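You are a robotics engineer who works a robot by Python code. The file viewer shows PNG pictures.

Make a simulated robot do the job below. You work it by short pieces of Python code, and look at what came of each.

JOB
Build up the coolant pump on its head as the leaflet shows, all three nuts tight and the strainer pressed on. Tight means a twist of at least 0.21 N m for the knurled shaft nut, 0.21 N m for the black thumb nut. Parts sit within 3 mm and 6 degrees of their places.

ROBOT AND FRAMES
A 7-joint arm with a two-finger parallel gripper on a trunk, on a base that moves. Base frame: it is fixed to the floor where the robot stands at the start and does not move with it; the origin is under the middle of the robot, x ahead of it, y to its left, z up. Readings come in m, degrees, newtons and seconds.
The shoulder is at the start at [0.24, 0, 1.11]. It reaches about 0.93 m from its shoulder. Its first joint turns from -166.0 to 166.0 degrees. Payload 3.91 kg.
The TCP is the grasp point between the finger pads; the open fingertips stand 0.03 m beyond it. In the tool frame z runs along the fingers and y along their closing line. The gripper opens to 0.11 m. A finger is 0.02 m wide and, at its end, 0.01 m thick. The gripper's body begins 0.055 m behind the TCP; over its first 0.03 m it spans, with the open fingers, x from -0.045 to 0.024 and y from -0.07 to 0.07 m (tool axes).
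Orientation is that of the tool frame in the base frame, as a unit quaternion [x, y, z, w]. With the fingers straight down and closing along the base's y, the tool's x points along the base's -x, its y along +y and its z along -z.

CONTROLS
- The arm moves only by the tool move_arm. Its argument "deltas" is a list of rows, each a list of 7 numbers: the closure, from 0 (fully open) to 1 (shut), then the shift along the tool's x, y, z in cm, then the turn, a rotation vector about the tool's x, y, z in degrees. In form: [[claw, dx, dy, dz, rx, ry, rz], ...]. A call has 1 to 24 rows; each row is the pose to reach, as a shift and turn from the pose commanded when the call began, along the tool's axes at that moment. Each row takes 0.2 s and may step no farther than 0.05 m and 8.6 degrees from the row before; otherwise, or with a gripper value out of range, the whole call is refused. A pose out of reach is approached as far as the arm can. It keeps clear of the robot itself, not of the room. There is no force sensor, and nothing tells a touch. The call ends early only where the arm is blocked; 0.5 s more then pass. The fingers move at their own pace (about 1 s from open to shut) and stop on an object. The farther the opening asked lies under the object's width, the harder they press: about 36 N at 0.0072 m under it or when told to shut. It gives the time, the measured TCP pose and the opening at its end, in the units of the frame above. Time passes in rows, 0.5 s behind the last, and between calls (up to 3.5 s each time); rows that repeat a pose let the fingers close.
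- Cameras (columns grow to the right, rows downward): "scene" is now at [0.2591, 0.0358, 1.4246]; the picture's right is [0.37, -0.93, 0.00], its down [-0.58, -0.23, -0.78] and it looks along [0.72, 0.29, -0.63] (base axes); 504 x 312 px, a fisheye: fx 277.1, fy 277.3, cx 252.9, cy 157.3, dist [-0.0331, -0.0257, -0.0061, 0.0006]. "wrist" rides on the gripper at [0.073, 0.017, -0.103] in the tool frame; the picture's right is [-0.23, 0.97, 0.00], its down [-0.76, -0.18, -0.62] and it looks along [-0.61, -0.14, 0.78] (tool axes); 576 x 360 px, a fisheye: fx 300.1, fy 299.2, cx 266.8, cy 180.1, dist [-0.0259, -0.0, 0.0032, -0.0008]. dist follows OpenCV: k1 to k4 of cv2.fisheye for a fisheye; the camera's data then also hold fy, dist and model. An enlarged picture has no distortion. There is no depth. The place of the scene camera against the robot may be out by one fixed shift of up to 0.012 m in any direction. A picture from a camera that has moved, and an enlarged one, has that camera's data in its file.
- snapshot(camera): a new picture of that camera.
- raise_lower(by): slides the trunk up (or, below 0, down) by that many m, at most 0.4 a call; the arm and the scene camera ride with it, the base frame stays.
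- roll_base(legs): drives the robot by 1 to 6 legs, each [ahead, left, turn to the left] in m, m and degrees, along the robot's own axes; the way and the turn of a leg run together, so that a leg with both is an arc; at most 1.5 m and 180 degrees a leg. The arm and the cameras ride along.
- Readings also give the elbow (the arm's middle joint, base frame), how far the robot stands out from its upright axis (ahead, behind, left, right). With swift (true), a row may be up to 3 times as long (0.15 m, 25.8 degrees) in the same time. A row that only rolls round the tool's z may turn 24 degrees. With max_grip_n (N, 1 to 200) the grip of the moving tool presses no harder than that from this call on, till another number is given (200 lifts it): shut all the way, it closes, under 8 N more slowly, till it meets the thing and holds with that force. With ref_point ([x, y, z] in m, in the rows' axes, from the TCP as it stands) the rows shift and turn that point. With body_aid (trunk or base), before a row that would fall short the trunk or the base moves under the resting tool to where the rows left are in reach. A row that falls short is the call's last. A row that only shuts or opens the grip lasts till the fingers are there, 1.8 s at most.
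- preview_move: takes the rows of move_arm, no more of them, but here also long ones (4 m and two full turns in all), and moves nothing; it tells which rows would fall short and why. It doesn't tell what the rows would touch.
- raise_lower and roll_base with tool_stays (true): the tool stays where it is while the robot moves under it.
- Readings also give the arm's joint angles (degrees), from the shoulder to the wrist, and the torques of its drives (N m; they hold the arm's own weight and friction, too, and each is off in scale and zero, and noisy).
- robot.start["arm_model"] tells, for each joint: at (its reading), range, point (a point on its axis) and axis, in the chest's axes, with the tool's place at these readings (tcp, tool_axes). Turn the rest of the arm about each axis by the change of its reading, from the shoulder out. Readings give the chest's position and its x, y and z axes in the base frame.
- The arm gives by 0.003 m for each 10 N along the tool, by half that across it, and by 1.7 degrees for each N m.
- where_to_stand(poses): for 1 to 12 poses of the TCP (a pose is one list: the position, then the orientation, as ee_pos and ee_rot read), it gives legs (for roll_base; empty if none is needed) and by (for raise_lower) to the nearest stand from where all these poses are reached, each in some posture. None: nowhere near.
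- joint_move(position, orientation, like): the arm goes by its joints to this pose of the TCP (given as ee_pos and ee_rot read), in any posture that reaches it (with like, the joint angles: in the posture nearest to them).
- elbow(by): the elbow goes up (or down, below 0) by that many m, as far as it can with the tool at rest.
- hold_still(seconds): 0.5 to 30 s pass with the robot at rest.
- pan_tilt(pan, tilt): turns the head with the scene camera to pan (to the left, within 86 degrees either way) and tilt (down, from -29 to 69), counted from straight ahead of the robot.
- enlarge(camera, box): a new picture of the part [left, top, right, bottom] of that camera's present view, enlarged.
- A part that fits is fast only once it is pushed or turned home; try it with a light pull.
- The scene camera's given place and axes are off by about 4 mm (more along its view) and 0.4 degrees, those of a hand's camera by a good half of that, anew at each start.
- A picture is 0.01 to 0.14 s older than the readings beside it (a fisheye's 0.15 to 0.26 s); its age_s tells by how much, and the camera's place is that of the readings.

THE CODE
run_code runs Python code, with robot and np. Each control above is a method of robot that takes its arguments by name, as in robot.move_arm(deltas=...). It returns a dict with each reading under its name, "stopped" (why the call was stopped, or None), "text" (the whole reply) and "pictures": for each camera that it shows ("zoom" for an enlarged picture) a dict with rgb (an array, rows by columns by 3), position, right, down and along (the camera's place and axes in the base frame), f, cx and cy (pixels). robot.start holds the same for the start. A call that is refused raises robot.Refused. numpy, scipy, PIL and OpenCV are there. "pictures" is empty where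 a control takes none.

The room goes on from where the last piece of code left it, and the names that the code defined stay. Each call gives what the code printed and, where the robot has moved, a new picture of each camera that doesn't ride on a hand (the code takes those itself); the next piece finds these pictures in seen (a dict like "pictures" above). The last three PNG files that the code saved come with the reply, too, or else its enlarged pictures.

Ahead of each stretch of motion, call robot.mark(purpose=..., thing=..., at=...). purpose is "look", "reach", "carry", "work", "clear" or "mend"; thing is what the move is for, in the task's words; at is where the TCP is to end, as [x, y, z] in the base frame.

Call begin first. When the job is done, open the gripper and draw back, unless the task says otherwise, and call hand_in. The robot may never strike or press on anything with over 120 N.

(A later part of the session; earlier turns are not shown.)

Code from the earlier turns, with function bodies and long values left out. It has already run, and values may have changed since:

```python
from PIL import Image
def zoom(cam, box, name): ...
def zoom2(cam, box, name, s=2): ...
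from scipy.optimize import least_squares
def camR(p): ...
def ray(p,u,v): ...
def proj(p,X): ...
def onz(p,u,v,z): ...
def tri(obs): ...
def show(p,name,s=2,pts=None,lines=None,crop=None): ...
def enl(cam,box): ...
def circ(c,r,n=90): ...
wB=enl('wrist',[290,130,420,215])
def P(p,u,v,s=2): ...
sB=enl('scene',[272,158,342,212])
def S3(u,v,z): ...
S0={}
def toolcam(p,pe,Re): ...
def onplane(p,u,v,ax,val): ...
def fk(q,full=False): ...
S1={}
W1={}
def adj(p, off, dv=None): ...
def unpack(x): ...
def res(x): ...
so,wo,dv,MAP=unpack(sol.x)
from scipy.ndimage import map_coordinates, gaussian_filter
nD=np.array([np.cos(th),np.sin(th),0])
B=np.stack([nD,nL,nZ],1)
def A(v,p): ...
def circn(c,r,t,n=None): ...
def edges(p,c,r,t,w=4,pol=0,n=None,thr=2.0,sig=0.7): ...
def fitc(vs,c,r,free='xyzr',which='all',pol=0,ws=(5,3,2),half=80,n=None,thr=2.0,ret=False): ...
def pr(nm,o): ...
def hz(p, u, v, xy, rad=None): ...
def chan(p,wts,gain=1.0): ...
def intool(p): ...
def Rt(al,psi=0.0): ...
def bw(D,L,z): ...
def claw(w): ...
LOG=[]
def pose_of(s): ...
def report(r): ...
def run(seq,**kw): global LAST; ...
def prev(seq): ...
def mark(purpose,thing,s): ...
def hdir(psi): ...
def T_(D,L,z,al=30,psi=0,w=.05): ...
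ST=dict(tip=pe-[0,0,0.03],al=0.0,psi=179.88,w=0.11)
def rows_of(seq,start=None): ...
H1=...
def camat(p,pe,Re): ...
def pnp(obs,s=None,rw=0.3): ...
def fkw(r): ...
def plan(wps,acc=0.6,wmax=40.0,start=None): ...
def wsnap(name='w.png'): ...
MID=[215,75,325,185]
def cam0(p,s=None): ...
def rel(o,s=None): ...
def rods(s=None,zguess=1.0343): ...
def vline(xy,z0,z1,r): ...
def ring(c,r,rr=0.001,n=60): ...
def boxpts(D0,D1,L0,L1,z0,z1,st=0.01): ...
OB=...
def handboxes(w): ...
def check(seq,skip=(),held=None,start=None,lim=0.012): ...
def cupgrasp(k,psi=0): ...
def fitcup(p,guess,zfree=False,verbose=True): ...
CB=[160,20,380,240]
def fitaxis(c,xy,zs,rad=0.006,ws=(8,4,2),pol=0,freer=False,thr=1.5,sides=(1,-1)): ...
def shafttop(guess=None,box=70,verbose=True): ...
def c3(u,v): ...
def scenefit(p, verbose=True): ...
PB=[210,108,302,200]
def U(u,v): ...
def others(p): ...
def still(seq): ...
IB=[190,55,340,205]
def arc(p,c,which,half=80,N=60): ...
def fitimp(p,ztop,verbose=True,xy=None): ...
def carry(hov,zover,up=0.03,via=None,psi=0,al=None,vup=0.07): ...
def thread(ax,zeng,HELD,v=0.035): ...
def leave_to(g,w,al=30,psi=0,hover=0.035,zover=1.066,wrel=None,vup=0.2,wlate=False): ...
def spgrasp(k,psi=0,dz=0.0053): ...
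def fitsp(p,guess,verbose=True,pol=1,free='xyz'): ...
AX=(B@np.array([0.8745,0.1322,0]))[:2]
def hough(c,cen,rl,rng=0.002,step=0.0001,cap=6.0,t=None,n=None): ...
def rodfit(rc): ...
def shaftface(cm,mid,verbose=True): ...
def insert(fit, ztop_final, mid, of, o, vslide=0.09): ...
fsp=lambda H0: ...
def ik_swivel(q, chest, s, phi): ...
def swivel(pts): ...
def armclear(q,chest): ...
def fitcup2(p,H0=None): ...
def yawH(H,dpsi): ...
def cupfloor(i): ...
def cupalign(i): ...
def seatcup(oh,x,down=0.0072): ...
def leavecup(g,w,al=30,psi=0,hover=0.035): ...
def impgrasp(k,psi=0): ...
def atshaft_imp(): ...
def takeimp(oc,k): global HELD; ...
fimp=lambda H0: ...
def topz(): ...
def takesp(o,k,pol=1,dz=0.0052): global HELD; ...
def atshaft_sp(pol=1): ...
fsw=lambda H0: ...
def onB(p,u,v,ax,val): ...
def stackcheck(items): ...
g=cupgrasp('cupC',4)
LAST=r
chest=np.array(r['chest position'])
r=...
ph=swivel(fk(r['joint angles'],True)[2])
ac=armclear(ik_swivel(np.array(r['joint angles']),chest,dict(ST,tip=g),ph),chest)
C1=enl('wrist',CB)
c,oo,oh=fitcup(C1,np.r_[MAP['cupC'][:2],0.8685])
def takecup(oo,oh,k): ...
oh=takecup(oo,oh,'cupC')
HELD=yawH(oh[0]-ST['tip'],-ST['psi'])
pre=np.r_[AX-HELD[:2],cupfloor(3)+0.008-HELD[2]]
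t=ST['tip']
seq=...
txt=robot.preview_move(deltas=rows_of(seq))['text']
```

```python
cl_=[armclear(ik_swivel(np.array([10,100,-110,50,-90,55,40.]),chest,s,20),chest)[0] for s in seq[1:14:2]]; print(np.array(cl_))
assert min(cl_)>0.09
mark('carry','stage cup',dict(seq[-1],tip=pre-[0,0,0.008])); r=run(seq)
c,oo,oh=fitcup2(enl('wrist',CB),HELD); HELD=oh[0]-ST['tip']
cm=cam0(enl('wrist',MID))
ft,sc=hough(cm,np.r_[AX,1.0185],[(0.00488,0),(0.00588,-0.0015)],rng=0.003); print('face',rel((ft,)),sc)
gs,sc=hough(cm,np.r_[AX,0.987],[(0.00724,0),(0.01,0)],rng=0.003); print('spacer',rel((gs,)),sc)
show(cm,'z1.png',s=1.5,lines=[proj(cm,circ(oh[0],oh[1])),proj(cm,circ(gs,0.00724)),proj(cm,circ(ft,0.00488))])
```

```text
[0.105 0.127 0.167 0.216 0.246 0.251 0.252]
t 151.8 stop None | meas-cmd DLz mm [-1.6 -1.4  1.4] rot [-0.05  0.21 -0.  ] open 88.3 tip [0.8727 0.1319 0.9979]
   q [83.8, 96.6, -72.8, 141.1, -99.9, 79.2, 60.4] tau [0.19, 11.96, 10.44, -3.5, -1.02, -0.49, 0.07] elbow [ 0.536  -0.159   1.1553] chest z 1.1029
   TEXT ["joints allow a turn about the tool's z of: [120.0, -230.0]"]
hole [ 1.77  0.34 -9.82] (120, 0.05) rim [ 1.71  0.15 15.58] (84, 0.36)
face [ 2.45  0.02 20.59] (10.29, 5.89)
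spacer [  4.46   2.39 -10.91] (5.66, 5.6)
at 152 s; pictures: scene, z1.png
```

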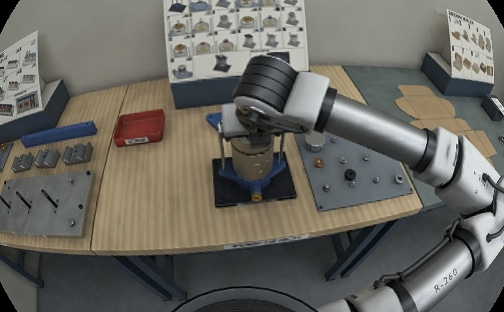

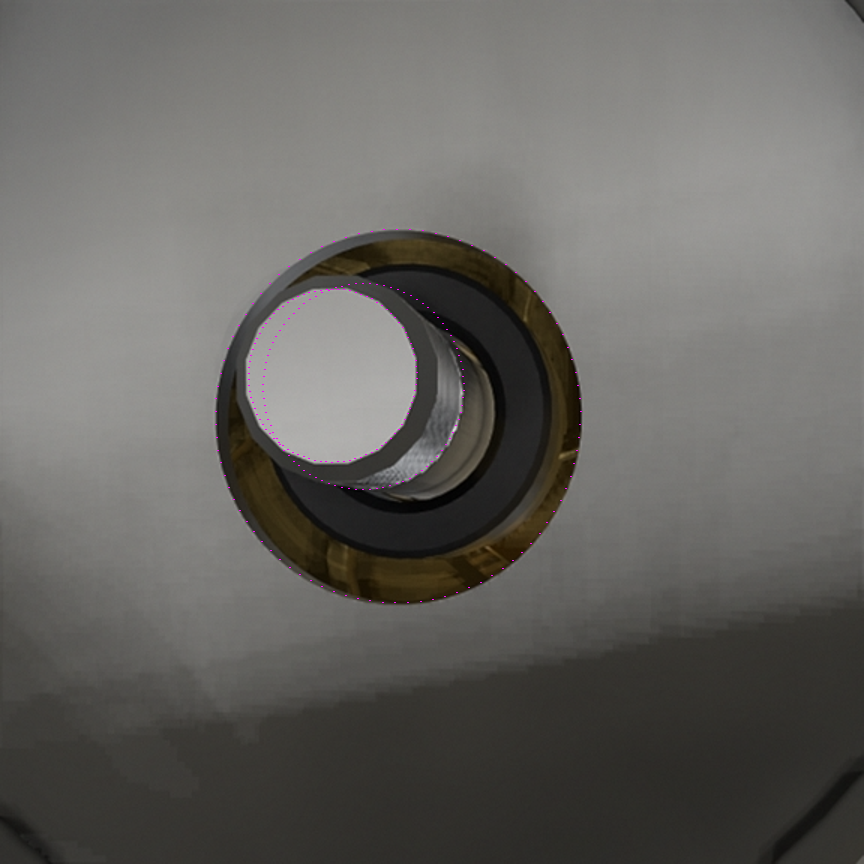

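```python
seatcup(oh,ft,down=0.0095); print('expected',(1.019-cupfloor(3))*1e3)
mid,_=rodfit(rods())
```

```text
t 153.0 stop None | meas-cmd DLz mm [-0.4  0.1  2.7] rot [0.04 0.09 0.02] open 88.3 tip [0.8734 0.1315 0.9884]
   q [83.8, 96.0, -74.4, 141.5, -101.6, 78.6, 60.7] tau [0.05, 12.47, 8.7, -2.77, -1.13, -0.07, 0.21] elbow [ 0.5324 -0.1563  1.1511] chest z 1.103
   TEXT ["joints allow a turn about the tool's z of: [120.0, -220.0]"]
hole [ 1.76  0.34 -9.72] (113, 0.06) rim [ 1.7   0.19 15.68] (94, 0.35)
shaft top [0.8752 0.1318 1.017 ] (120, 0.37) cup floor below it by 38.3
expected 38.99999999999992
rods: mid [0.8753 0.1319 1.0319] yaw -0.01 [(81, 0.44), (59, 0.42)]
at 153 s; pictures: scene, z1.png
```

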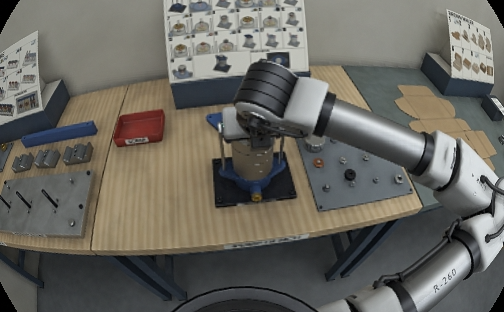

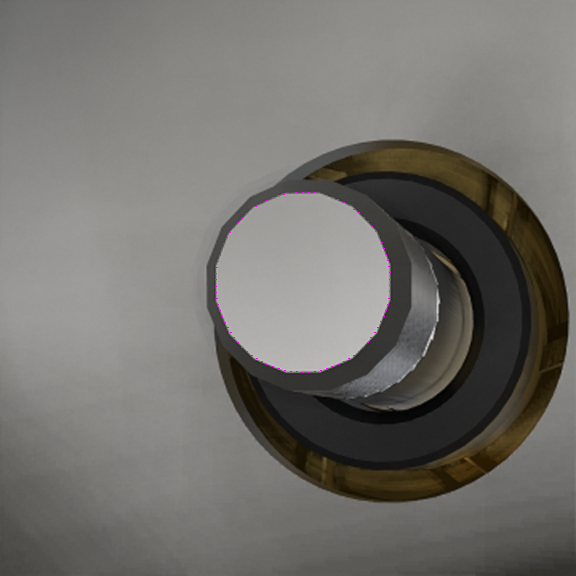

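```python
OB['stack']=ring([*AX,1.006],0.0435)
g=impgrasp('imp4'); rel_,seq=leavecup(g,0.034); check(seq,start=rel_[-1]); print(len(seq))
mark('clear','stage cup',dict(ST,tip=np.r_[ST['tip'][:2],1.06])); r=run(rel_)
mark('reach','impeller',dict(seq[-1],tip=g)); r=run(still(seq))
H=enl('wrist',IB); c,od,oc=fitimp(H,0.8704,xy=MAP['imp4'][:2]); show(c,'z1.png',s=1,lines=[proj(c,circ(a[0],a[1])) for a in(od,oc)])
def stackcheck(items):
    cs=scenefit(enl('scene',PB)); O=[pr(nm,fitc([cs],[*MAP['shaft'][:2],z],r_,free='z',pol=0,ws=(4,2),which=wh)) for nm,z,r_,wh in items]
    show(cs,'z2.png',s=2.5,crop=(90,40,390,400),lines=[proj(cs,circ(a[0],a[1])) for a in O]); return cs
cs=stackcheck([('rim',1.007,0.0445,'all')])
```

```text
clear(mm,row): {'rodL/tip': (3.5, 1), 'rodL/finger': (2.8, 1), 'rodR/tip': (2.6, 3), 'rodR/finger': (2.6, 1), 'stack/tip': (1.9, 1), 'stack/finger': (7.8, 1)}
17
t 154.0 stop None | meas-cmd DLz mm [1.3 0.2 0.1] rot [-0.06  0.1  -0.01] open 94.3 tip [0.8734 0.1315 0.9884]
   q [83.8, 95.9, -74.7, 141.6, -101.9, 78.5, 60.8] tau [0.04, 11.35, 8.24, -2.09, -0.74, -0.35, 0.13] elbow [ 0.5347 -0.1581  1.148 ] chest z 1.1029
   TEXT ["joints allow a turn about the tool's z of: [120.0, -220.0]"]
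t 157.7 stop None | meas-cmd DLz mm [ 0.1 -0.6  0. ] rot [ 0.02 -0.11 -0.06] open 34.5 tip [ 1.0436 -0.2492  0.9024]
   q [76.3, 82.8, -78.4, 66.6, -95.1, 68.2, -12.0] tau [0.17, 21.5, 9.68, 1.9, -0.08, -0.55, 0.12] elbow [ 0.5771 -0.1444  1.0638] chest z 1.1029
   TEXT ["joints allow a turn about the tool's z of: [180.0, -160.0]"]
disc [1.0623 0.1139 0.8565] d=57.90 (69, 0.11)
[ -4.24   2.   -45.93]
chamfer [1.0623 0.1139 0.8704] d=14.43 (107, 0.09)
[ -4.19   1.98 -32.03]
scene fit 5 [ 0.3  0.  -0.3 -0.2  0.1  0.2 -1.3  0.4  1.  -0.5]
rim [0.7801 0.416  1.0073] d=89.00 (94, 0.56)
at 158 s; pictures: scene, z1.png, z2.png
```

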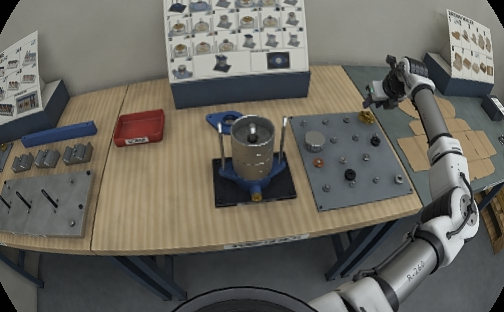

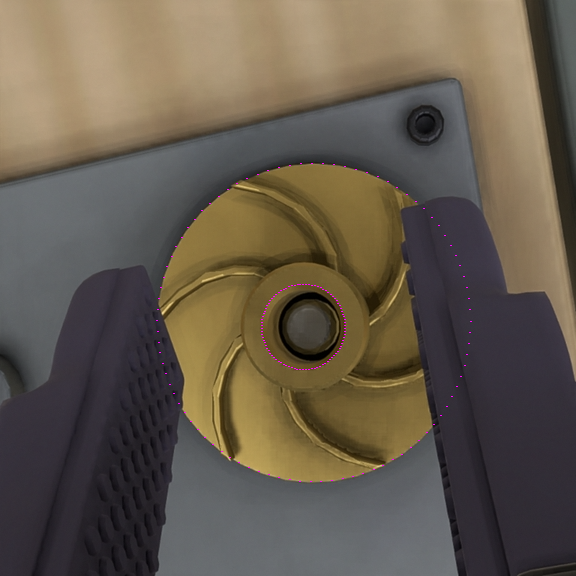

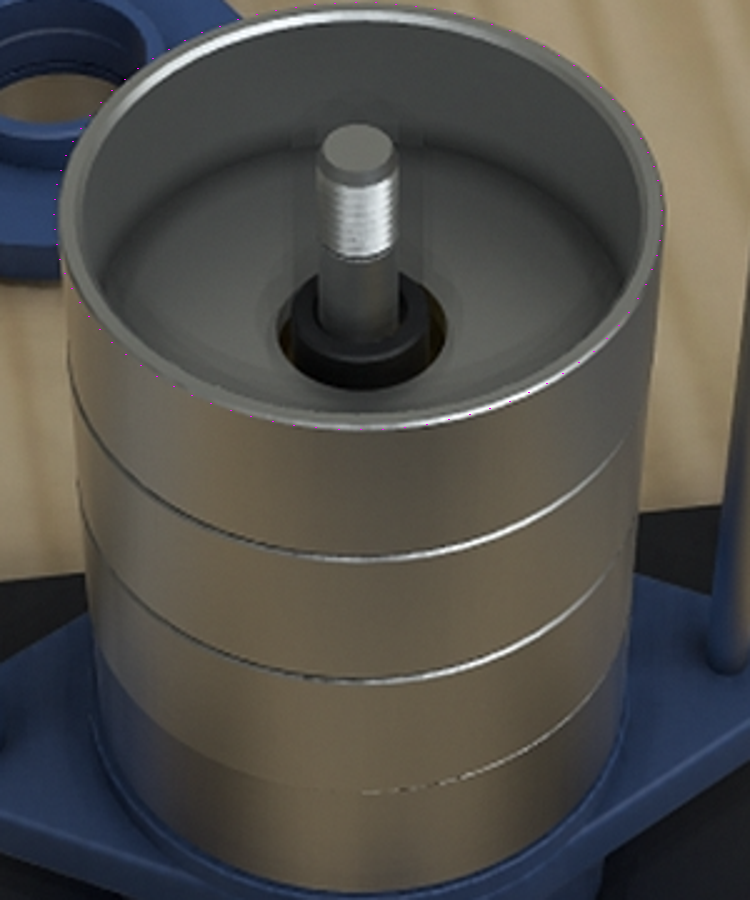

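```python
seq,hov=takeimp(oc,'imp4')
mark('carry','impeller',dict(ST,tip=np.r_[hov[:2],1.0])); r=run(seq)
mid,of,oc=atshaft_imp()
Cc=cam0(enl('wrist',CB))
g0,sc=hough(Cc,np.r_[mid[:2],1.007+mid[2]-1.0343],[(0.0445,-0.0004),(0.0412,-0.0008)],rng=0.003,step=0.00015); print('top cup vs axis',B.T@(g0-mid)*1e3,sc)
show(Cc,'z2.png',s=1.5,lines=[proj(Cc,circ(g0,0.0445))])
```

```text
t 160.8 stop None | meas-cmd DLz mm [ 0.6 -1.6  1.7] rot [ 0.02 -0.11 -0.06] open 20.5 tip [ 1.0436 -0.2472  0.8666]
   q [76.5, 80.2, -80.2, 66.9, -96.8, 65.6, -12.1] tau [-0.16, 21.4, 9.4, 1.4, -0.02, -0.58, 0.1] elbow [ 0.581  -0.1438  1.0501] chest z 1.1029
   TEXT ["joints allow a turn about the tool's z of: [190.0, -160.0]"]
disc [1.0624 0.1141 0.8559] d=57.90 (67, 0.16)
[ -4.05   0.15 -10.7 ]
chamfer [1.0624 0.1141 0.8698] d=14.44 (108, 0.08)
[-4.02  0.11  3.2 ]
clear(mm,row): {'shaft/part': (3.8, 16)}
t 164.4 stop None | meas-cmd DLz mm [-1.   1.1  0. ] rot [ 0.02 -0.11 -0.06] open 20.5 tip [0.8785 0.1321 1.0388]
   q [82.1, 99.8, -67.9, 136.8, -92.4, 81.3, 58.4] tau [-0.09, 12.28, 9.49, -3.86, -0.7, -0.29, 0.08] elbow [ 0.5431 -0.1523  1.1838] chest z 1.1076
   TEXT ["joints allow a turn about the tool's z of: [110.0, -230.0]"]
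disc [0.7802 0.4166 1.0282] d=57.90 (66, 0.16)
[ -4.03   0.14 -10.62]
chamfer [0.7802 0.4165 1.0421] d=14.41 (115, 0.07)
[-3.99  0.1   3.28]
rods: mid [0.8754 0.1322 1.0325] yaw 0.11 [(120, 0.36), (120, 0.39)]
face [0.8759 0.1329 1.0172] (6.23, 6.19)
top cup vs axis [ -0.1502  -0.4242 -27.3   ] (7.05, 6.57)
at 164 s; pictures: scene, z1.png, z2.png
```

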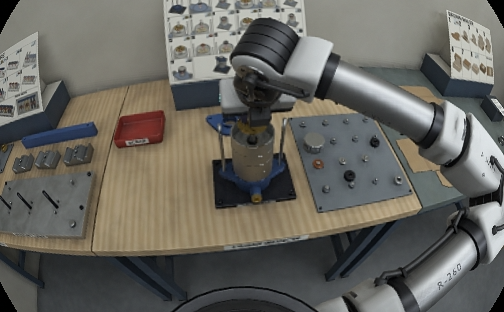

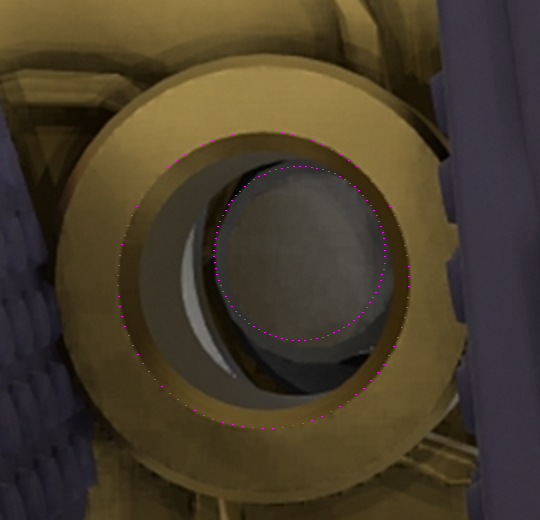

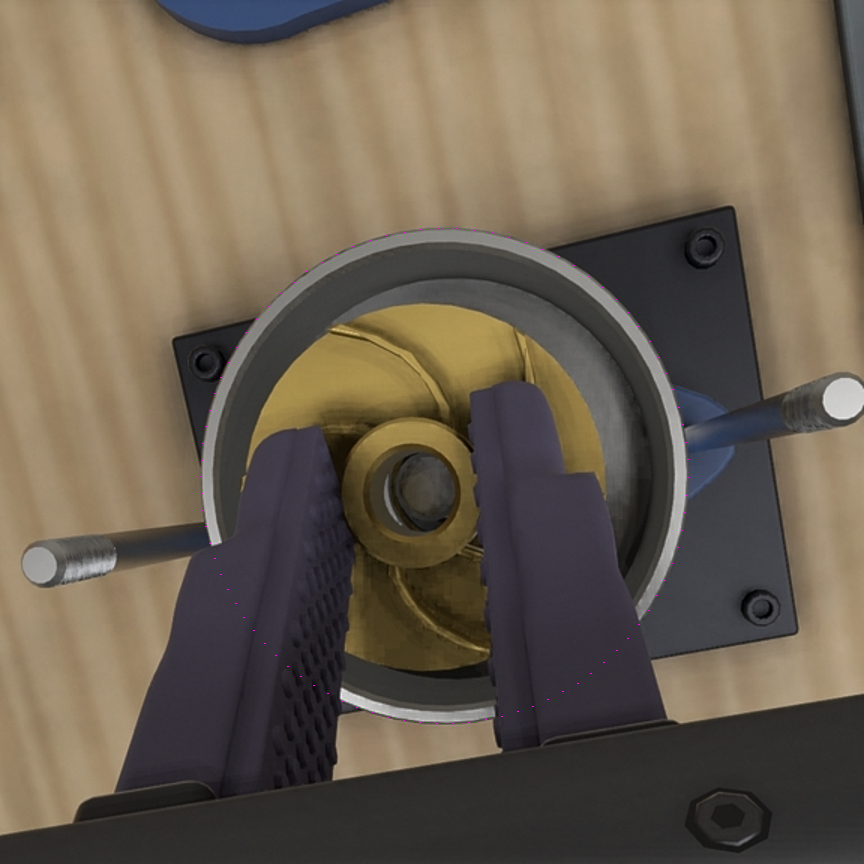

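```python
insert(fimp,0.891+0.112+0.0003,mid,(mid,),oc)
Image.fromarray(wsnap(None)['rgb']).save('w.png')
cu=np.r_[MAP['cu'][:2],0.8573]
g=np.r_[cu[:2],0.8545]+0.0025*nD
rel_,seq=leave_to(g,0.040,wrel=0.034); seq=still(seq); down=plan([dict(tip=g)],start=seq[-1])
check(seq+down,start=rel_[-1],lim=0.03); print(len(seq))
```

```text
t 165.8 stop None | meas-cmd DLz mm [-0.5  0.5  0.4] rot [ 0.02 -0.11 -0.06] open 20.5 tip [0.8794 0.1321 1.0129]
   q [82.2, 98.2, -72.0, 138.3, -96.6, 79.7, 59.3] tau [-0.42, 12.43, 9.1, -3.42, -0.72, -0.35, 0.13] elbow [ 0.545  -0.1528  1.1717] chest z 1.1076
   TEXT ["joints allow a turn about the tool's z of: [110.0, -230.0]"]
disc [0.781  0.4168 1.0023] d=57.90 (66, 0.13)
[ -4.11   0.11 -10.63]
chamfer [0.7811 0.4168 1.0162] d=14.39 (117, 0.07)
[-3.98  0.1   3.27]
shift in hand 0.01 mm
clear(mm,row): {}
t 166.7 stop None | meas-cmd DLz mm [-1.4  1.4  2.1] rot [ 0.02 -0.11 -0.06] open 20.5 tip [0.8794 0.1321 0.9984]
   q [82.3, 97.5, -74.1, 138.9, -98.7, 78.9, 59.8] tau [-0.18, 11.96, 9.39, -4.09, -1.18, -0.57, 0.06] elbow [ 0.5461 -0.1548  1.1637] chest z 1.1077
   TEXT ["joints allow a turn about the tool's z of: [120.0, -230.0]"]
disc [0.781  0.4168 0.9877] d=57.90 (66, 0.15)
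[ -4.11   0.1  -10.66]
chamfer [0.7811 0.4168 1.0016] d=14.42 (97, 0.11)
[-3.96  0.11  3.24]
shift in hand 0.05 mm
clear(mm,row): {'shaft/tip': (10.6, 1), 'shaft/finger': (14.4, 1), 'rodL/finger': (28.0, 1), 'rodR/finger': (28.5, 1), 'stack/tip': (12.5, 1), 'stack/finger': (14.7, 1), 'rodR/tip': (9.9, 5), 'rodR/body': (25.4, 8), 'cu/tip': (15.0, 15), 'strainer/tip': (29.6, 14), 'cu/finger': (24.8, 15)}
12
at 167 s; pictures: scene, w.png
```

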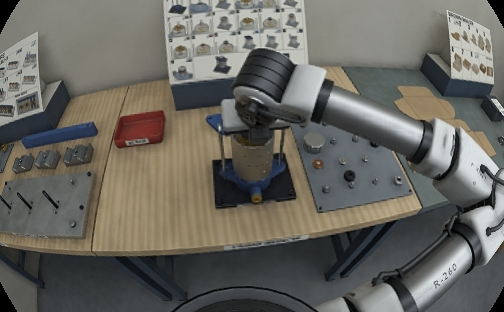

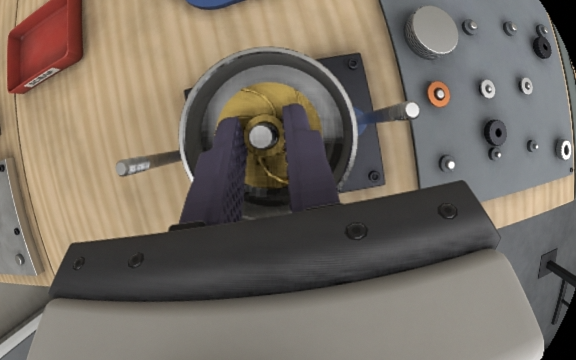

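```python
rel_,seq=leave_to(g,0.040,wrel=0.034,zover=1.08,hover=0.03); seq=still(seq); check(seq,start=rel_[-1],lim=0.02)
mark('clear','impeller',dict(ST,tip=np.r_[ST['tip'][:2],1.06])); r=run(rel_)
mark('reach','copper washer',dict(seq[-1],tip=g)); r=run(seq)
wv_=[A('S1',S1['matC']),A('W1',W1['matA']),A('S0',S0['matA'])]
O=[]
for k,r_ in[('cu',0.0135),('w1',0.0105)]:
    a=pr(k+' top far',fitc(wv_,[*MAP[k][:2],0.8573],r_,which='far',half=100,ws=(4,2))); O.append(a)
    O.append(pr(k+' bottom near',fitc(wv_,[*a[0][:2],0.8545],a[1],free='z',which='near',half=70,pol=-1,ws=(3,2))))
show(wv_[0],'z3.png',s=4,crop=(80,70,345,165),lines=[proj(wv_[0],circ(a[0],a[1])) for a in O])
H=enl('wrist',MID); c=cam0(H)
oo=pr('outer',fitc([chan(c,[1,0,-1])],cu-[0,0,.0004],0.0135,free='xyr',pol=-1,ws=(14,5,2))); print(rel(oo))
oi=pr('inner',fitc([c],oo[0],0.0066,free='xyr',pol=1,ws=(6,2))); print(rel(oi))
show(c,'z1.png',s=1.5,lines=[proj(c,circ(a[0],a[1])) for a in(oo,oi)])
cs=stackcheck([('disc',0.989,0.029,'all')])
```

```text
clear(mm,row): {'shaft/tip': (10.6, 1), 'shaft/finger': (14.3, 1), 'stack/tip': (12.5, 1), 'stack/finger': (14.6, 1)}
t 168.0 stop None | meas-cmd DLz mm [ 1.  -0.9  0.6] rot [ 0.02 -0.11 -0.06] open 34.6 tip [0.8794 0.1321 0.9984]
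   q [82.2, 97.4, -74.2, 138.9, -98.9, 78.8, 59.8] tau [0.42, 11.03, 7.46, -1.99, -0.49, -0.2, 0.2] elbow [ 0.5461 -0.1548  1.1637] chest z 1.1076
   TEXT ["joints allow a turn about the tool's z of: [120.0, -230.0]"]
t 170.9 stop None | meas-cmd DLz mm [0.4 0.4 0.2] rot [ 0.16  0.09 -0.02] open 39.5 tip [ 0.8917 -0.0386  0.8845]
   q [99.8, 80.3, -88.3, 126.3, -110.1, 70.2, 27.4] tau [0.18, 13.36, 10.04, 0.7, -0.33, -0.42, 0.13] elbow [ 0.4381 -0.1634  1.0493] chest z 1.1076
   TEXT ["joints allow a turn about the tool's z of: [170.0, -210.0]"]
cu top far [0.8508 0.2603 0.8573] d=27.67 (175, 0.22)
cu bottom near [0.8508 0.2603 0.8558] d=27.67 (46, 0.31)
w1 top far [0.8745 0.1944 0.8576] d=20.70 (167, 0.29)
w1 bottom near [0.8745 0.1944 0.8558] d=20.70 (136, 0.27)
outer [0.851  0.2604 0.8569] d=27.96 (120, 0.08)
[ -2.61  -0.01 -27.6 ]
inner [0.8513 0.2601 0.8569] d=13.21 (87, 0.37)
[ -2.43  -0.46 -27.6 ]
scene fit 4 [ 0.4  0.1 -0.4 -0.2 -0.9  0.5  0.8 -0.3]
disc [0.7801 0.416  0.9884] d=58.00 (82, 0.27)
at 171 s; pictures: scene, z3.png, z1.png, z2.png
```

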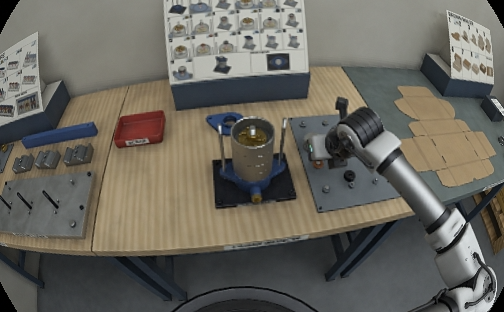

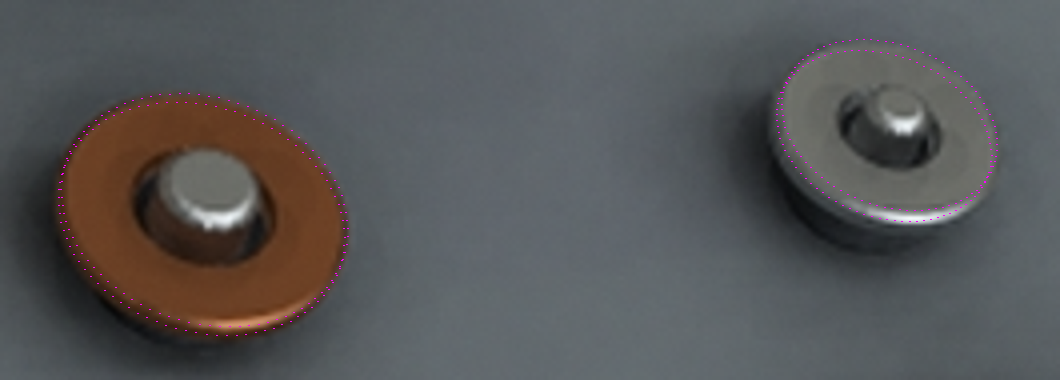

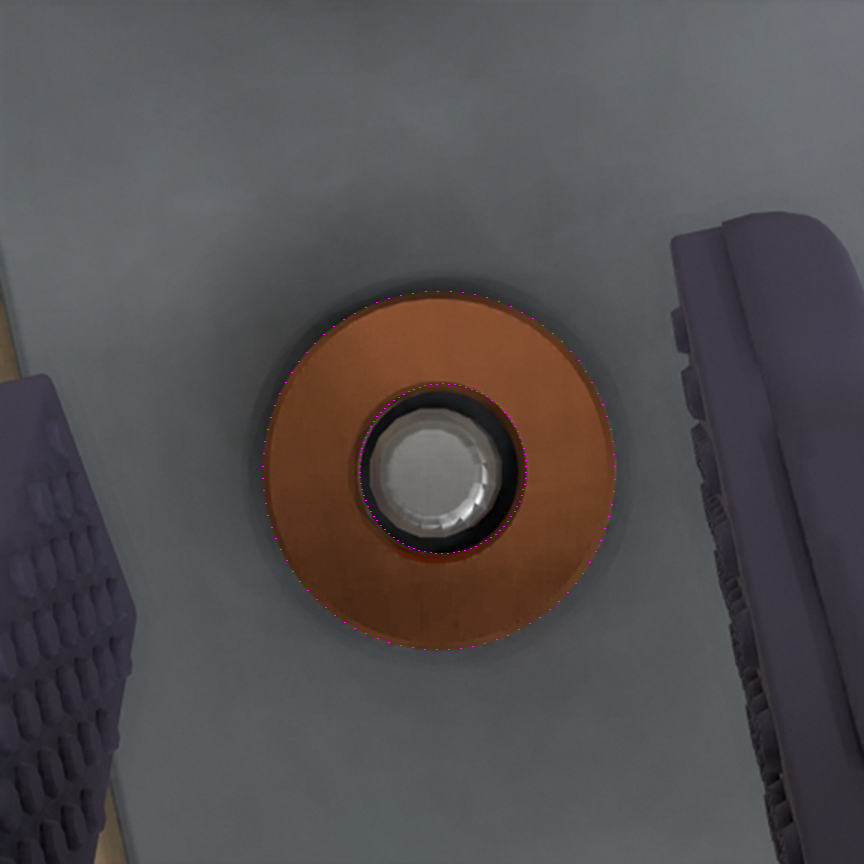

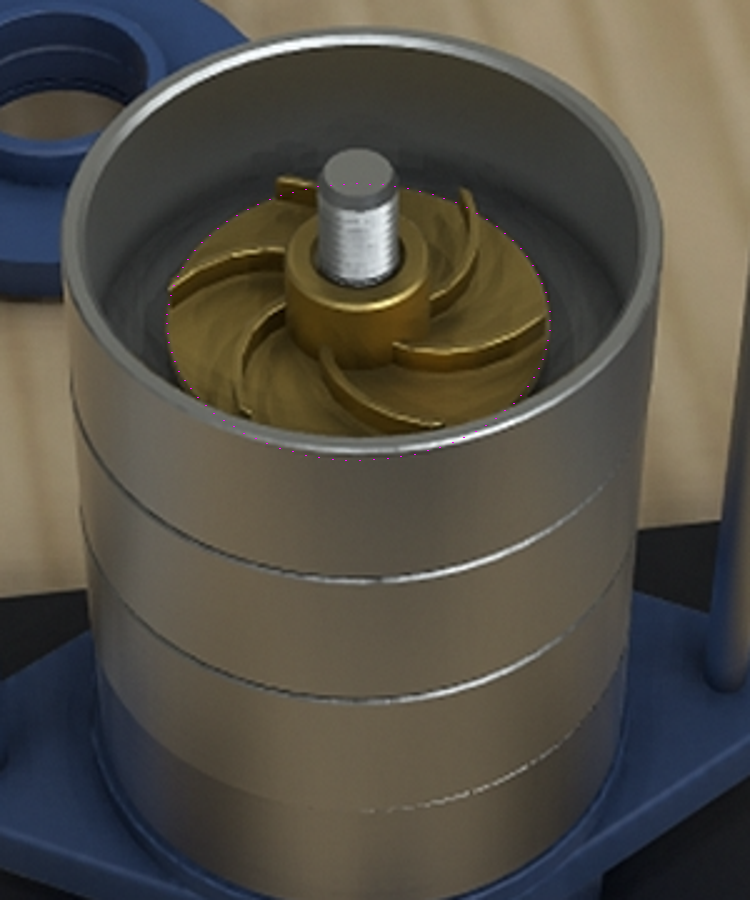

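```python
gt=np.r_[(oo[0]+0.0025*nD)[:2],0.8547]
seq=plan([dict(tip=gt+[0,0,0.010],v=0.1,r=0.005),dict(tip=gt,v=0.04)],acc=0.3); seq+=[dict(seq[-1],w=0.0)]
r=run(seq,max_grip_n=18); del OB['cu']
def fitcu(H0):
    c=cam0(enl('wrist',MID)); t=np.radians(np.r_[np.linspace(-60,60,45),np.linspace(140,220,35)]+19.5+ST['psi'])
    oo=fitc([chan(c,[1,-1,0])],ST['tip']+H0-[0,0,.0004],0.014,free='xyz',pol=-1,ws=(10,4,2),which=t); print('washer',rel(oo),oo[2])
    show(c,'z1.png',s=1.2,lines=[proj(c,circ(oo[0],oo[1]))])
    return oo[0]+[0,0,.0004]
HELD=fitcu(np.r_[-0.0025*nD[:2],0.0026])-ST['tip']
assert 0.025<r['opening']<0.029
hov=np.r_[AX-HELD[:2],1.019+0.008+0.003-HELD[2]]
seq=carry(hov,1.075); check(seq,held=(0.0135,0.014,-0.001,0.003),lim=0.02)
```

```text
t 172.9 stop None | meas-cmd DLz mm [1.  1.  1.2] rot [ 0.16  0.09 -0.02] open 27.1 tip [ 0.8916 -0.0386  0.8547]
   q [100.4, 78.1, -92.1, 125.9, -113.9, 68.2, 27.1] tau [0.35, 12.78, 9.48, 1.0, -0.4, -0.51, 0.17] elbow [ 0.4346 -0.1582  1.0341] chest z 1.1076
   TEXT ["joints allow a turn about the tool's z of: [180.0, -210.0]"]
washer [-2.23  0.14  1.69] (80, 0.13)
clear(mm,row): {'rodR/body': (16.9, 5), 'rodR/tip': (19.9, 8), 'shaft/part': (4.9, 13), 'shaft/tip': (10.0, 13)}
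at 173 s; pictures: scene, z1.png
```

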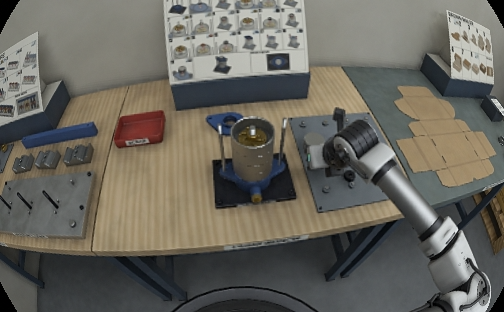

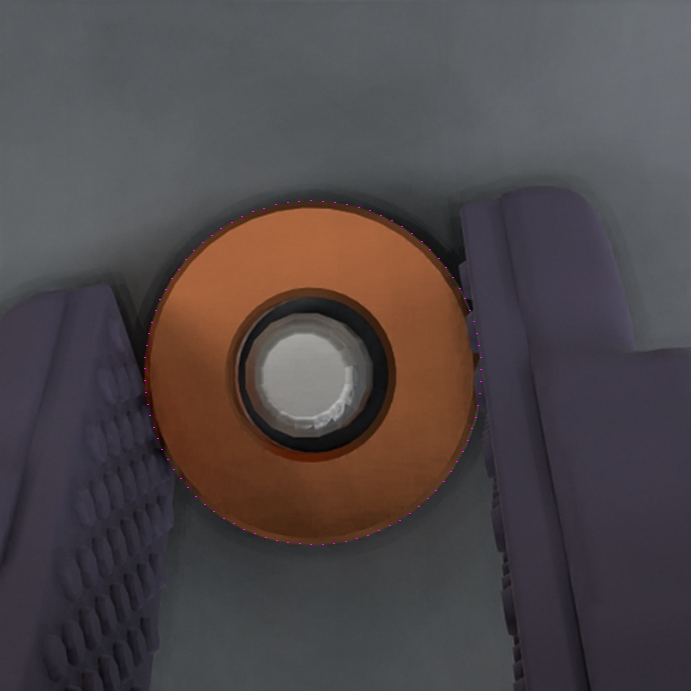

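```python
mark('carry','copper washer',dict(ST,tip=np.r_[hov[:2],1.004])); r=run(seq)
top=fitcu(HELD); HELD=top-ST['tip']; mid,_=rodfit(rods()); cm=cam0(enl('wrist',MID)); of=shaftface(cm,mid)
show(cm,'z1.png',s=1.5,lines=[proj(cm,circ(top,0.014)),proj(cm,circ(of[0],of[1]))])
```

```text
t 175.9 stop None | meas-cmd DLz mm [-0.7  1.3  1. ] rot [0.24 0.08 0.11] open 27.0 tip [0.8767 0.1321 1.0279]
   q [82.3, 98.8, -69.6, 137.9, -94.3, 80.8, 58.9] tau [-0.48, 11.81, 8.14, -2.77, -0.83, -0.28, 0.16] elbow [ 0.5422 -0.1547  1.1773] chest z 1.1093
   TEXT ["joints allow a turn about the tool's z of: [110.0, -230.0]"]
washer [-2.18  0.15  1.47] (79, 0.14)
rods: mid [0.8751 0.1313 1.033 ] yaw -0.01 [(120, 0.3), (120, 0.31)]
face [0.875  0.1314 1.0177] (8.5, 6.1)
at 176 s; pictures: scene, z1.png
```

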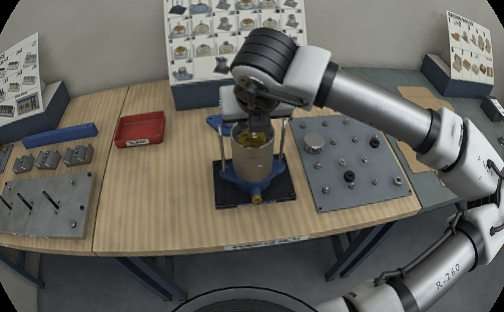

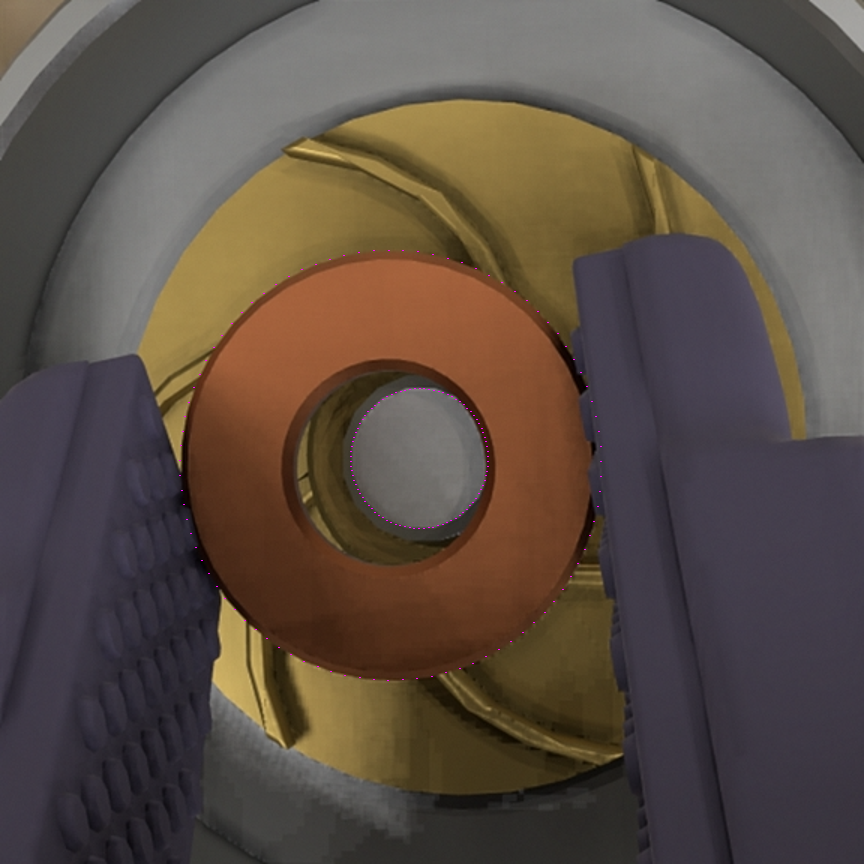

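```python
ax=(of[0][:2]+mid[:2])/2; dz=mid[2]-1.0343
t1=np.r_[ax-HELD[:2],ST['tip'][2]-0.003]
r=run(still(plan([dict(tip=t1,v=0.02,r=0.001),dict(tip=np.r_[t1[:2],1.006+dz+0.0004-HELD[2]],v=0.025)],acc=0.2)))
top=fitcu(HELD); mid,_=rodfit(rods()); print('washer top in map',top[2]-(mid[2]-1.0343))
mv=[A('S1',S1['matD']),A('W1',W1['matD']),A('S0',sB),A('W0',wB)]
im=Image.new('RGB',(1500,1000))
for j,k in enumerate(('knurl','thA')):
  for i,p_ in enumerate((mv[0],mv[2],cam0(H1['L'],LOG[0][0]) if k=='thA' else mv[3])):
    u,v=proj(p_,MAP[k]-[0,0,0.008]); hw=0.024*p_['f']/np.linalg.norm(p_['position']-MAP[k])*1.2
    im.paste(Image.fromarray(p_['rgb']).crop((int(u-hw),int(v-hw),int(u+hw),int(v+hw))).resize((500,500),Image.BICUBIC),(500*i,500*j))
im.save('z2.png')
```

```text
t 177.4 stop None | meas-cmd DLz mm [-1.5  0.2  0. ] rot [ 0.23 -0.03  0.11] open 27.0 tip [0.8773 0.1312 1.0032]
   q [82.7, 97.1, -73.6, 139.2, -98.4, 79.2, 59.5] tau [0.54, 11.12, 8.85, -2.9, -0.87, -0.13, 0.12] elbow [ 0.5414 -0.1562  1.1642] chest z 1.1093
   TEXT ["joints allow a turn about the tool's z of: [110.0, -230.0]"]
washer [-2.43  0.55 -1.27] (80, 0.22)
rods: mid [0.8745 0.1314 1.0329] yaw 0.07 [(120, 0.38), (120, 0.48)]
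washer top in map 1.0036744539326388
at 177 s; pictures: scene, z1.png, z2.png
```

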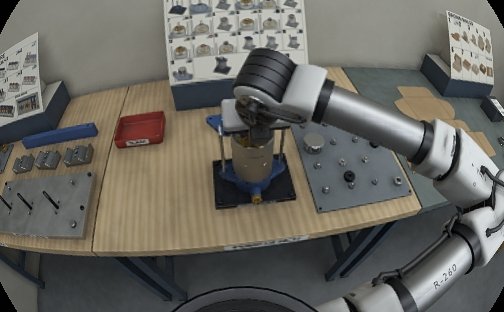

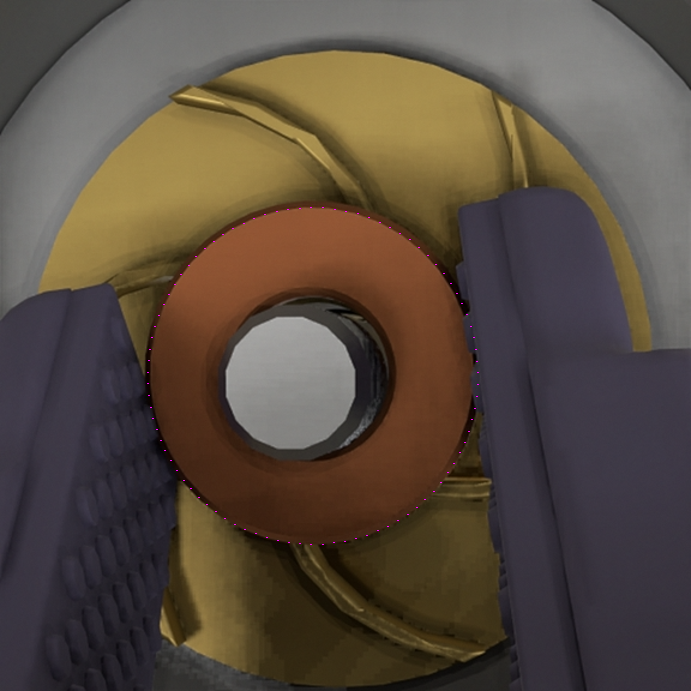

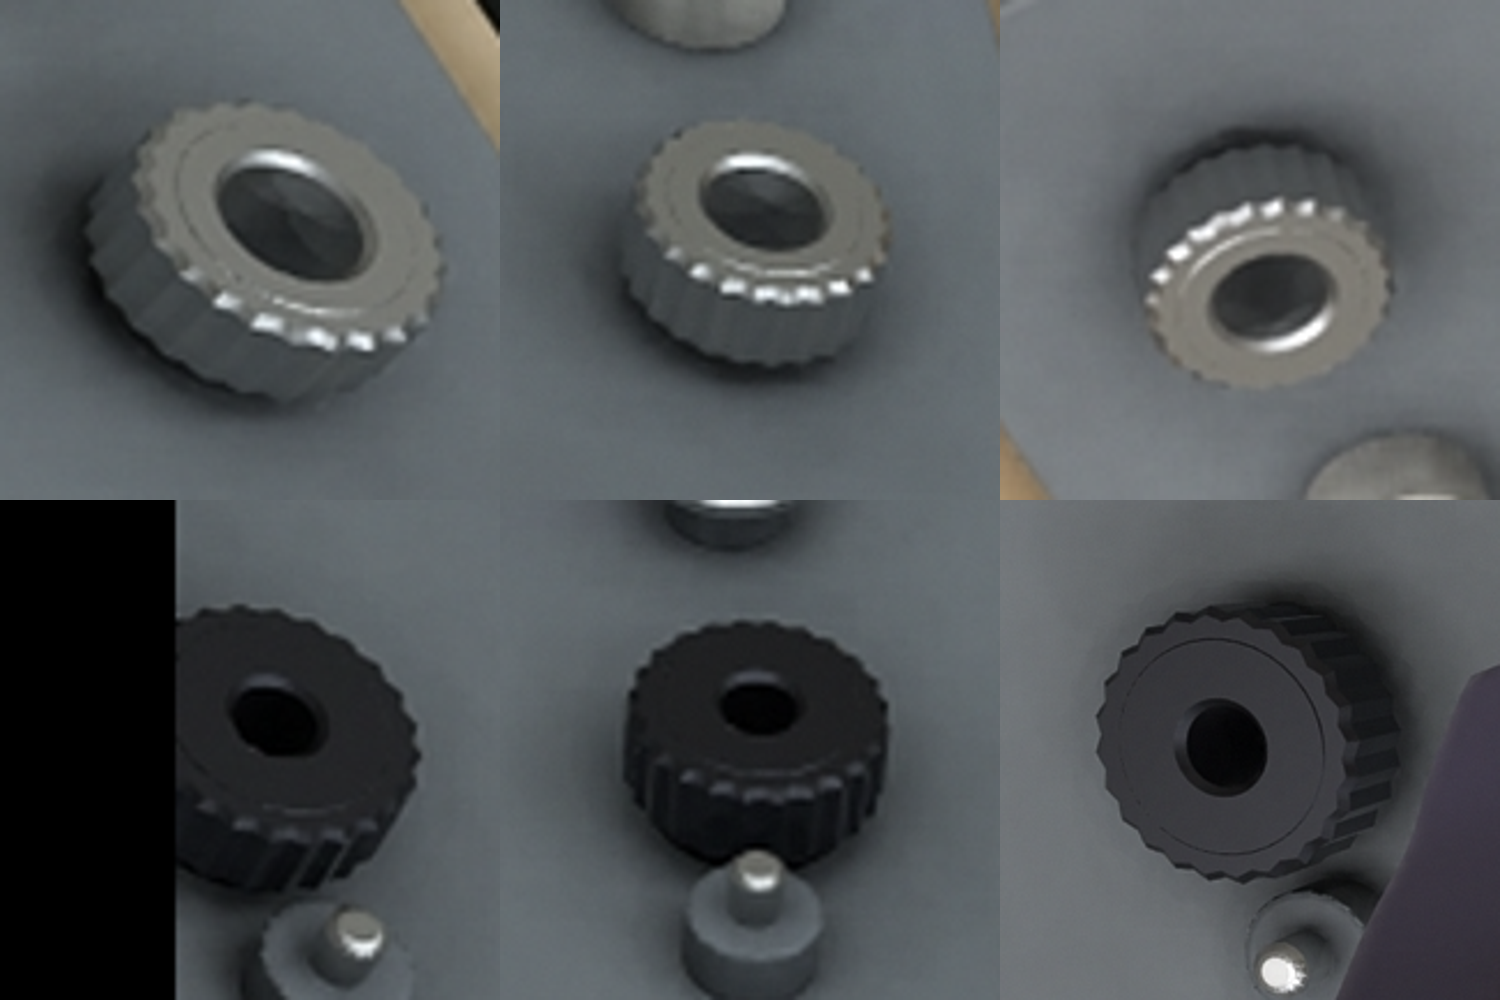

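```python
def go(seq,chk=True):
    txt=robot.preview_move(deltas=rows_of(seq[:24]))['text']; print(len(seq),txt); assert txt=='every row is in reach'
    return run(seq)
g=MAP['knurl']-[0,0,0.011]
rel_=[dict(ST,w=0.036)]
seq=still(still(plan([dict(tip=np.r_[ST['tip'][:2],1.078],r=0.03),dict(tip=bw(0.815,-0.21,1.03),al=3,psi=88,w=0.042,r=0.10),dict(tip=g+[0,0,0.045],al=0,psi=100,r=0.01),dict(tip=g+[0,0,0.033],v=0.06)],start=rel_[-1])))
check(seq,start=rel_[-1],lim=0.025)
mark('clear','copper washer',dict(ST,tip=np.r_[ST['tip'][:2],1.06])); r=run(rel_)
mark('reach','knurled shaft nut',dict(seq[-1],tip=g)); r=go(seq)
NB=[215,70,325,180]
H=enl('wrist',NB); c=cam0(H)
show(c,'z1.png',s=1.5,lines=[proj(c,circ(MAP['knurl'],0.0072)),proj(c,circ(MAP['knurl'],0.0135))])
cs=stackcheck([('washer',1.0055,0.014,'all')])
```

```text
clear(mm,row): {'shaft/tip': (11.4, 1), 'shaft/finger': (18.4, 1), 'stack/tip': (12.3, 1), 'stack/finger': (18.2, 1), 'knurl/tip': (23.4, 18)}
t 178.4 stop None | meas-cmd DLz mm [ 1.2 -0.5 -0.7] rot [ 0.23 -0.03  0.11] open 36.0 tip [0.8773 0.1312 1.0032]
   q [82.6, 97.0, -73.8, 139.1, -98.6, 79.2, 59.5] tau [-0.15, 12.22, 8.87, -2.52, -0.65, -0.26, 0.12] elbow [ 0.5406 -0.1551  1.1618] chest z 1.1093
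   TEXT ["joints allow a turn about the tool's z of: [110.0, -230.0]"]
20 every row is in reach
t 182.5 stop None | meas-cmd DLz mm [ 1.3 -0.3 -1.6] rot [0.17 0.15 0.09] open 42.0 tip [ 0.8012 -0.2458  0.8845]
   q [97.8, 89.9, -88.6, 91.1, -90.0, 91.6, -106.8] tau [0.33, 18.05, 10.33, -0.02, -0.08, -0.04, 0.2] elbow [ 0.4511 -0.1658  1.1125] chest z 1.1088
   TEXT ["joints allow a turn about the tool's z of: [280.0, -60.0]"]
scene fit 4 [ 0.4 -0.1 -1.1  0.2  0.2  0.3  0.2 -0.5]
washer [0.7801 0.416  1.0047] d=28.00 (89, 0.59)
at 183 s; pictures: scene, z1.png, z2.png
```

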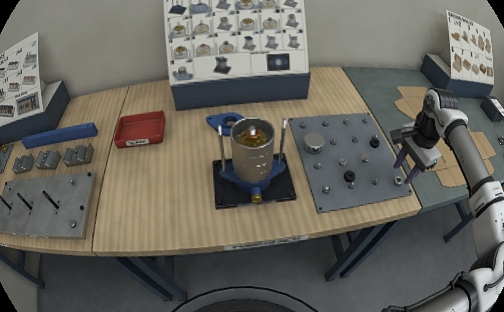

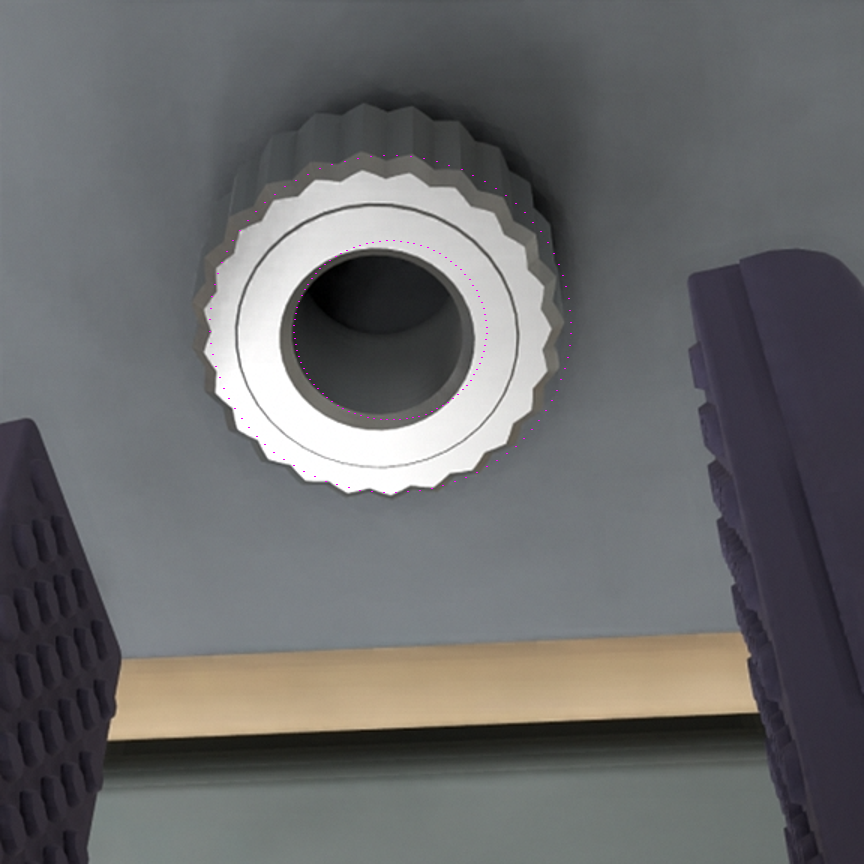

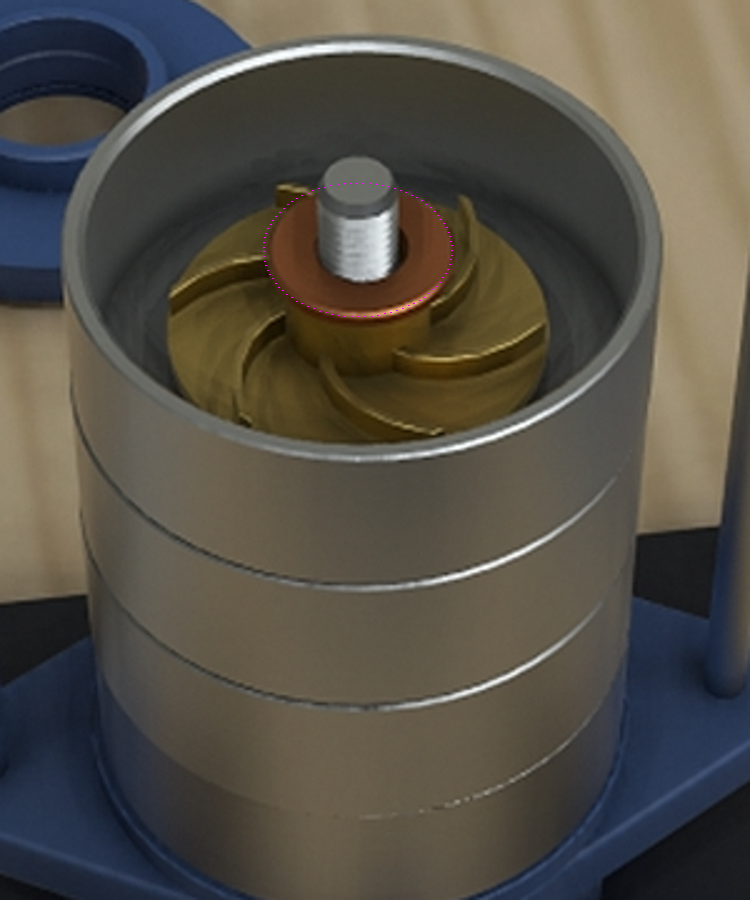

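```python
c=cam0(H); g0=onz(c,377/1.5,339/1.5,0.8635)
oa=pr('chamfer z free',fitc([c],g0,0.00722,free='xyz',pol=1,ws=(3,2))); print(rel(oa))
def dark(p):
    q=dict(p); im=p['rgb'].astype(float).mean(2); g_=np.clip(gaussian_filter(im,3)-gaussian_filter(im,0.6),0,None); q['ridge']=g_; return q
def ridgefit(c,cen,r_,free='xyz',w=3):
    im=c['rgb'].astype(float).mean(2); g_=gaussian_filter(im,2.5)-gaussian_filter(im,0.6); x=np.r_[cen,r_]; idx=[i for i,k in enumerate('xyzr') if k in free]; t=np.linspace(0,2*np.pi,120,endpoint=False)
    for w_ in(w,2):
        q=proj(c,circn(x[:3],x[3],t)); nr=proj(c,circn(x[:3],x[3]*1.01,t))-q; nr/=np.linalg.norm(nr,axis=1)[:,None]; s=np.arange(-w_,w_+.01,.1); E=[]
        for i in range(len(t)):
            uv=q[i]+s[:,None]*nr[i]; p_=map_coordinates(g_,[uv[:,1],uv[:,0]],order=3,prefilter=False); j=np.argmax(p_)
            if p_[j]>0.8 and 0<j<len(s)-1: E.append((t[i],*uv[j],*nr[i]))
        E=np.array(E)
        def f(y):
            z=x.copy(); z[idx]=y; return np.sum((proj(c,circn(z[:3],z[3],E[:,0]))-E[:,1:3])*E[:,3:5],1)
        s_=least_squares(f,x[idx],x_scale=1e-3,loss='cauchy',f_scale=.4); x[idx]=s_.x
    return x[:3],x[3],(len(E),round(float(np.median(abs(s_.fun))),2))
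ob=pr('ring',ridgefit(c,oa[0],0.0105,'xyr')); print(rel(ob))
show(c,'z1.png',s=2,crop=(110,50,400,350),lines=[proj(c,circ(a[0],a[1])) for a in(oa,ob)]+[proj(c,circ(oa[0]-[0,0,.001],0.014)),proj(c,circ(oa[0]-[0,0,.011],0.014)),proj(c,circ(oa[0]-[0,0,.0155],0.0063))])
others(H)
```

```text
chamfer z free [0.8362 0.0359 0.8648] d=14.44 (120, 0.05)
[ -0.94   0.49 -19.63]
ring [0.8362 0.036  0.8648] d=20.80 (120, 0.09)
[ -0.94   0.53 -19.63]
cam-cmd [ 0.5463  1.2027 -0.5774] fk-cmd [ 0.8515  0.0786 -1.6745]
at 183 s; pictures: z1.png
```

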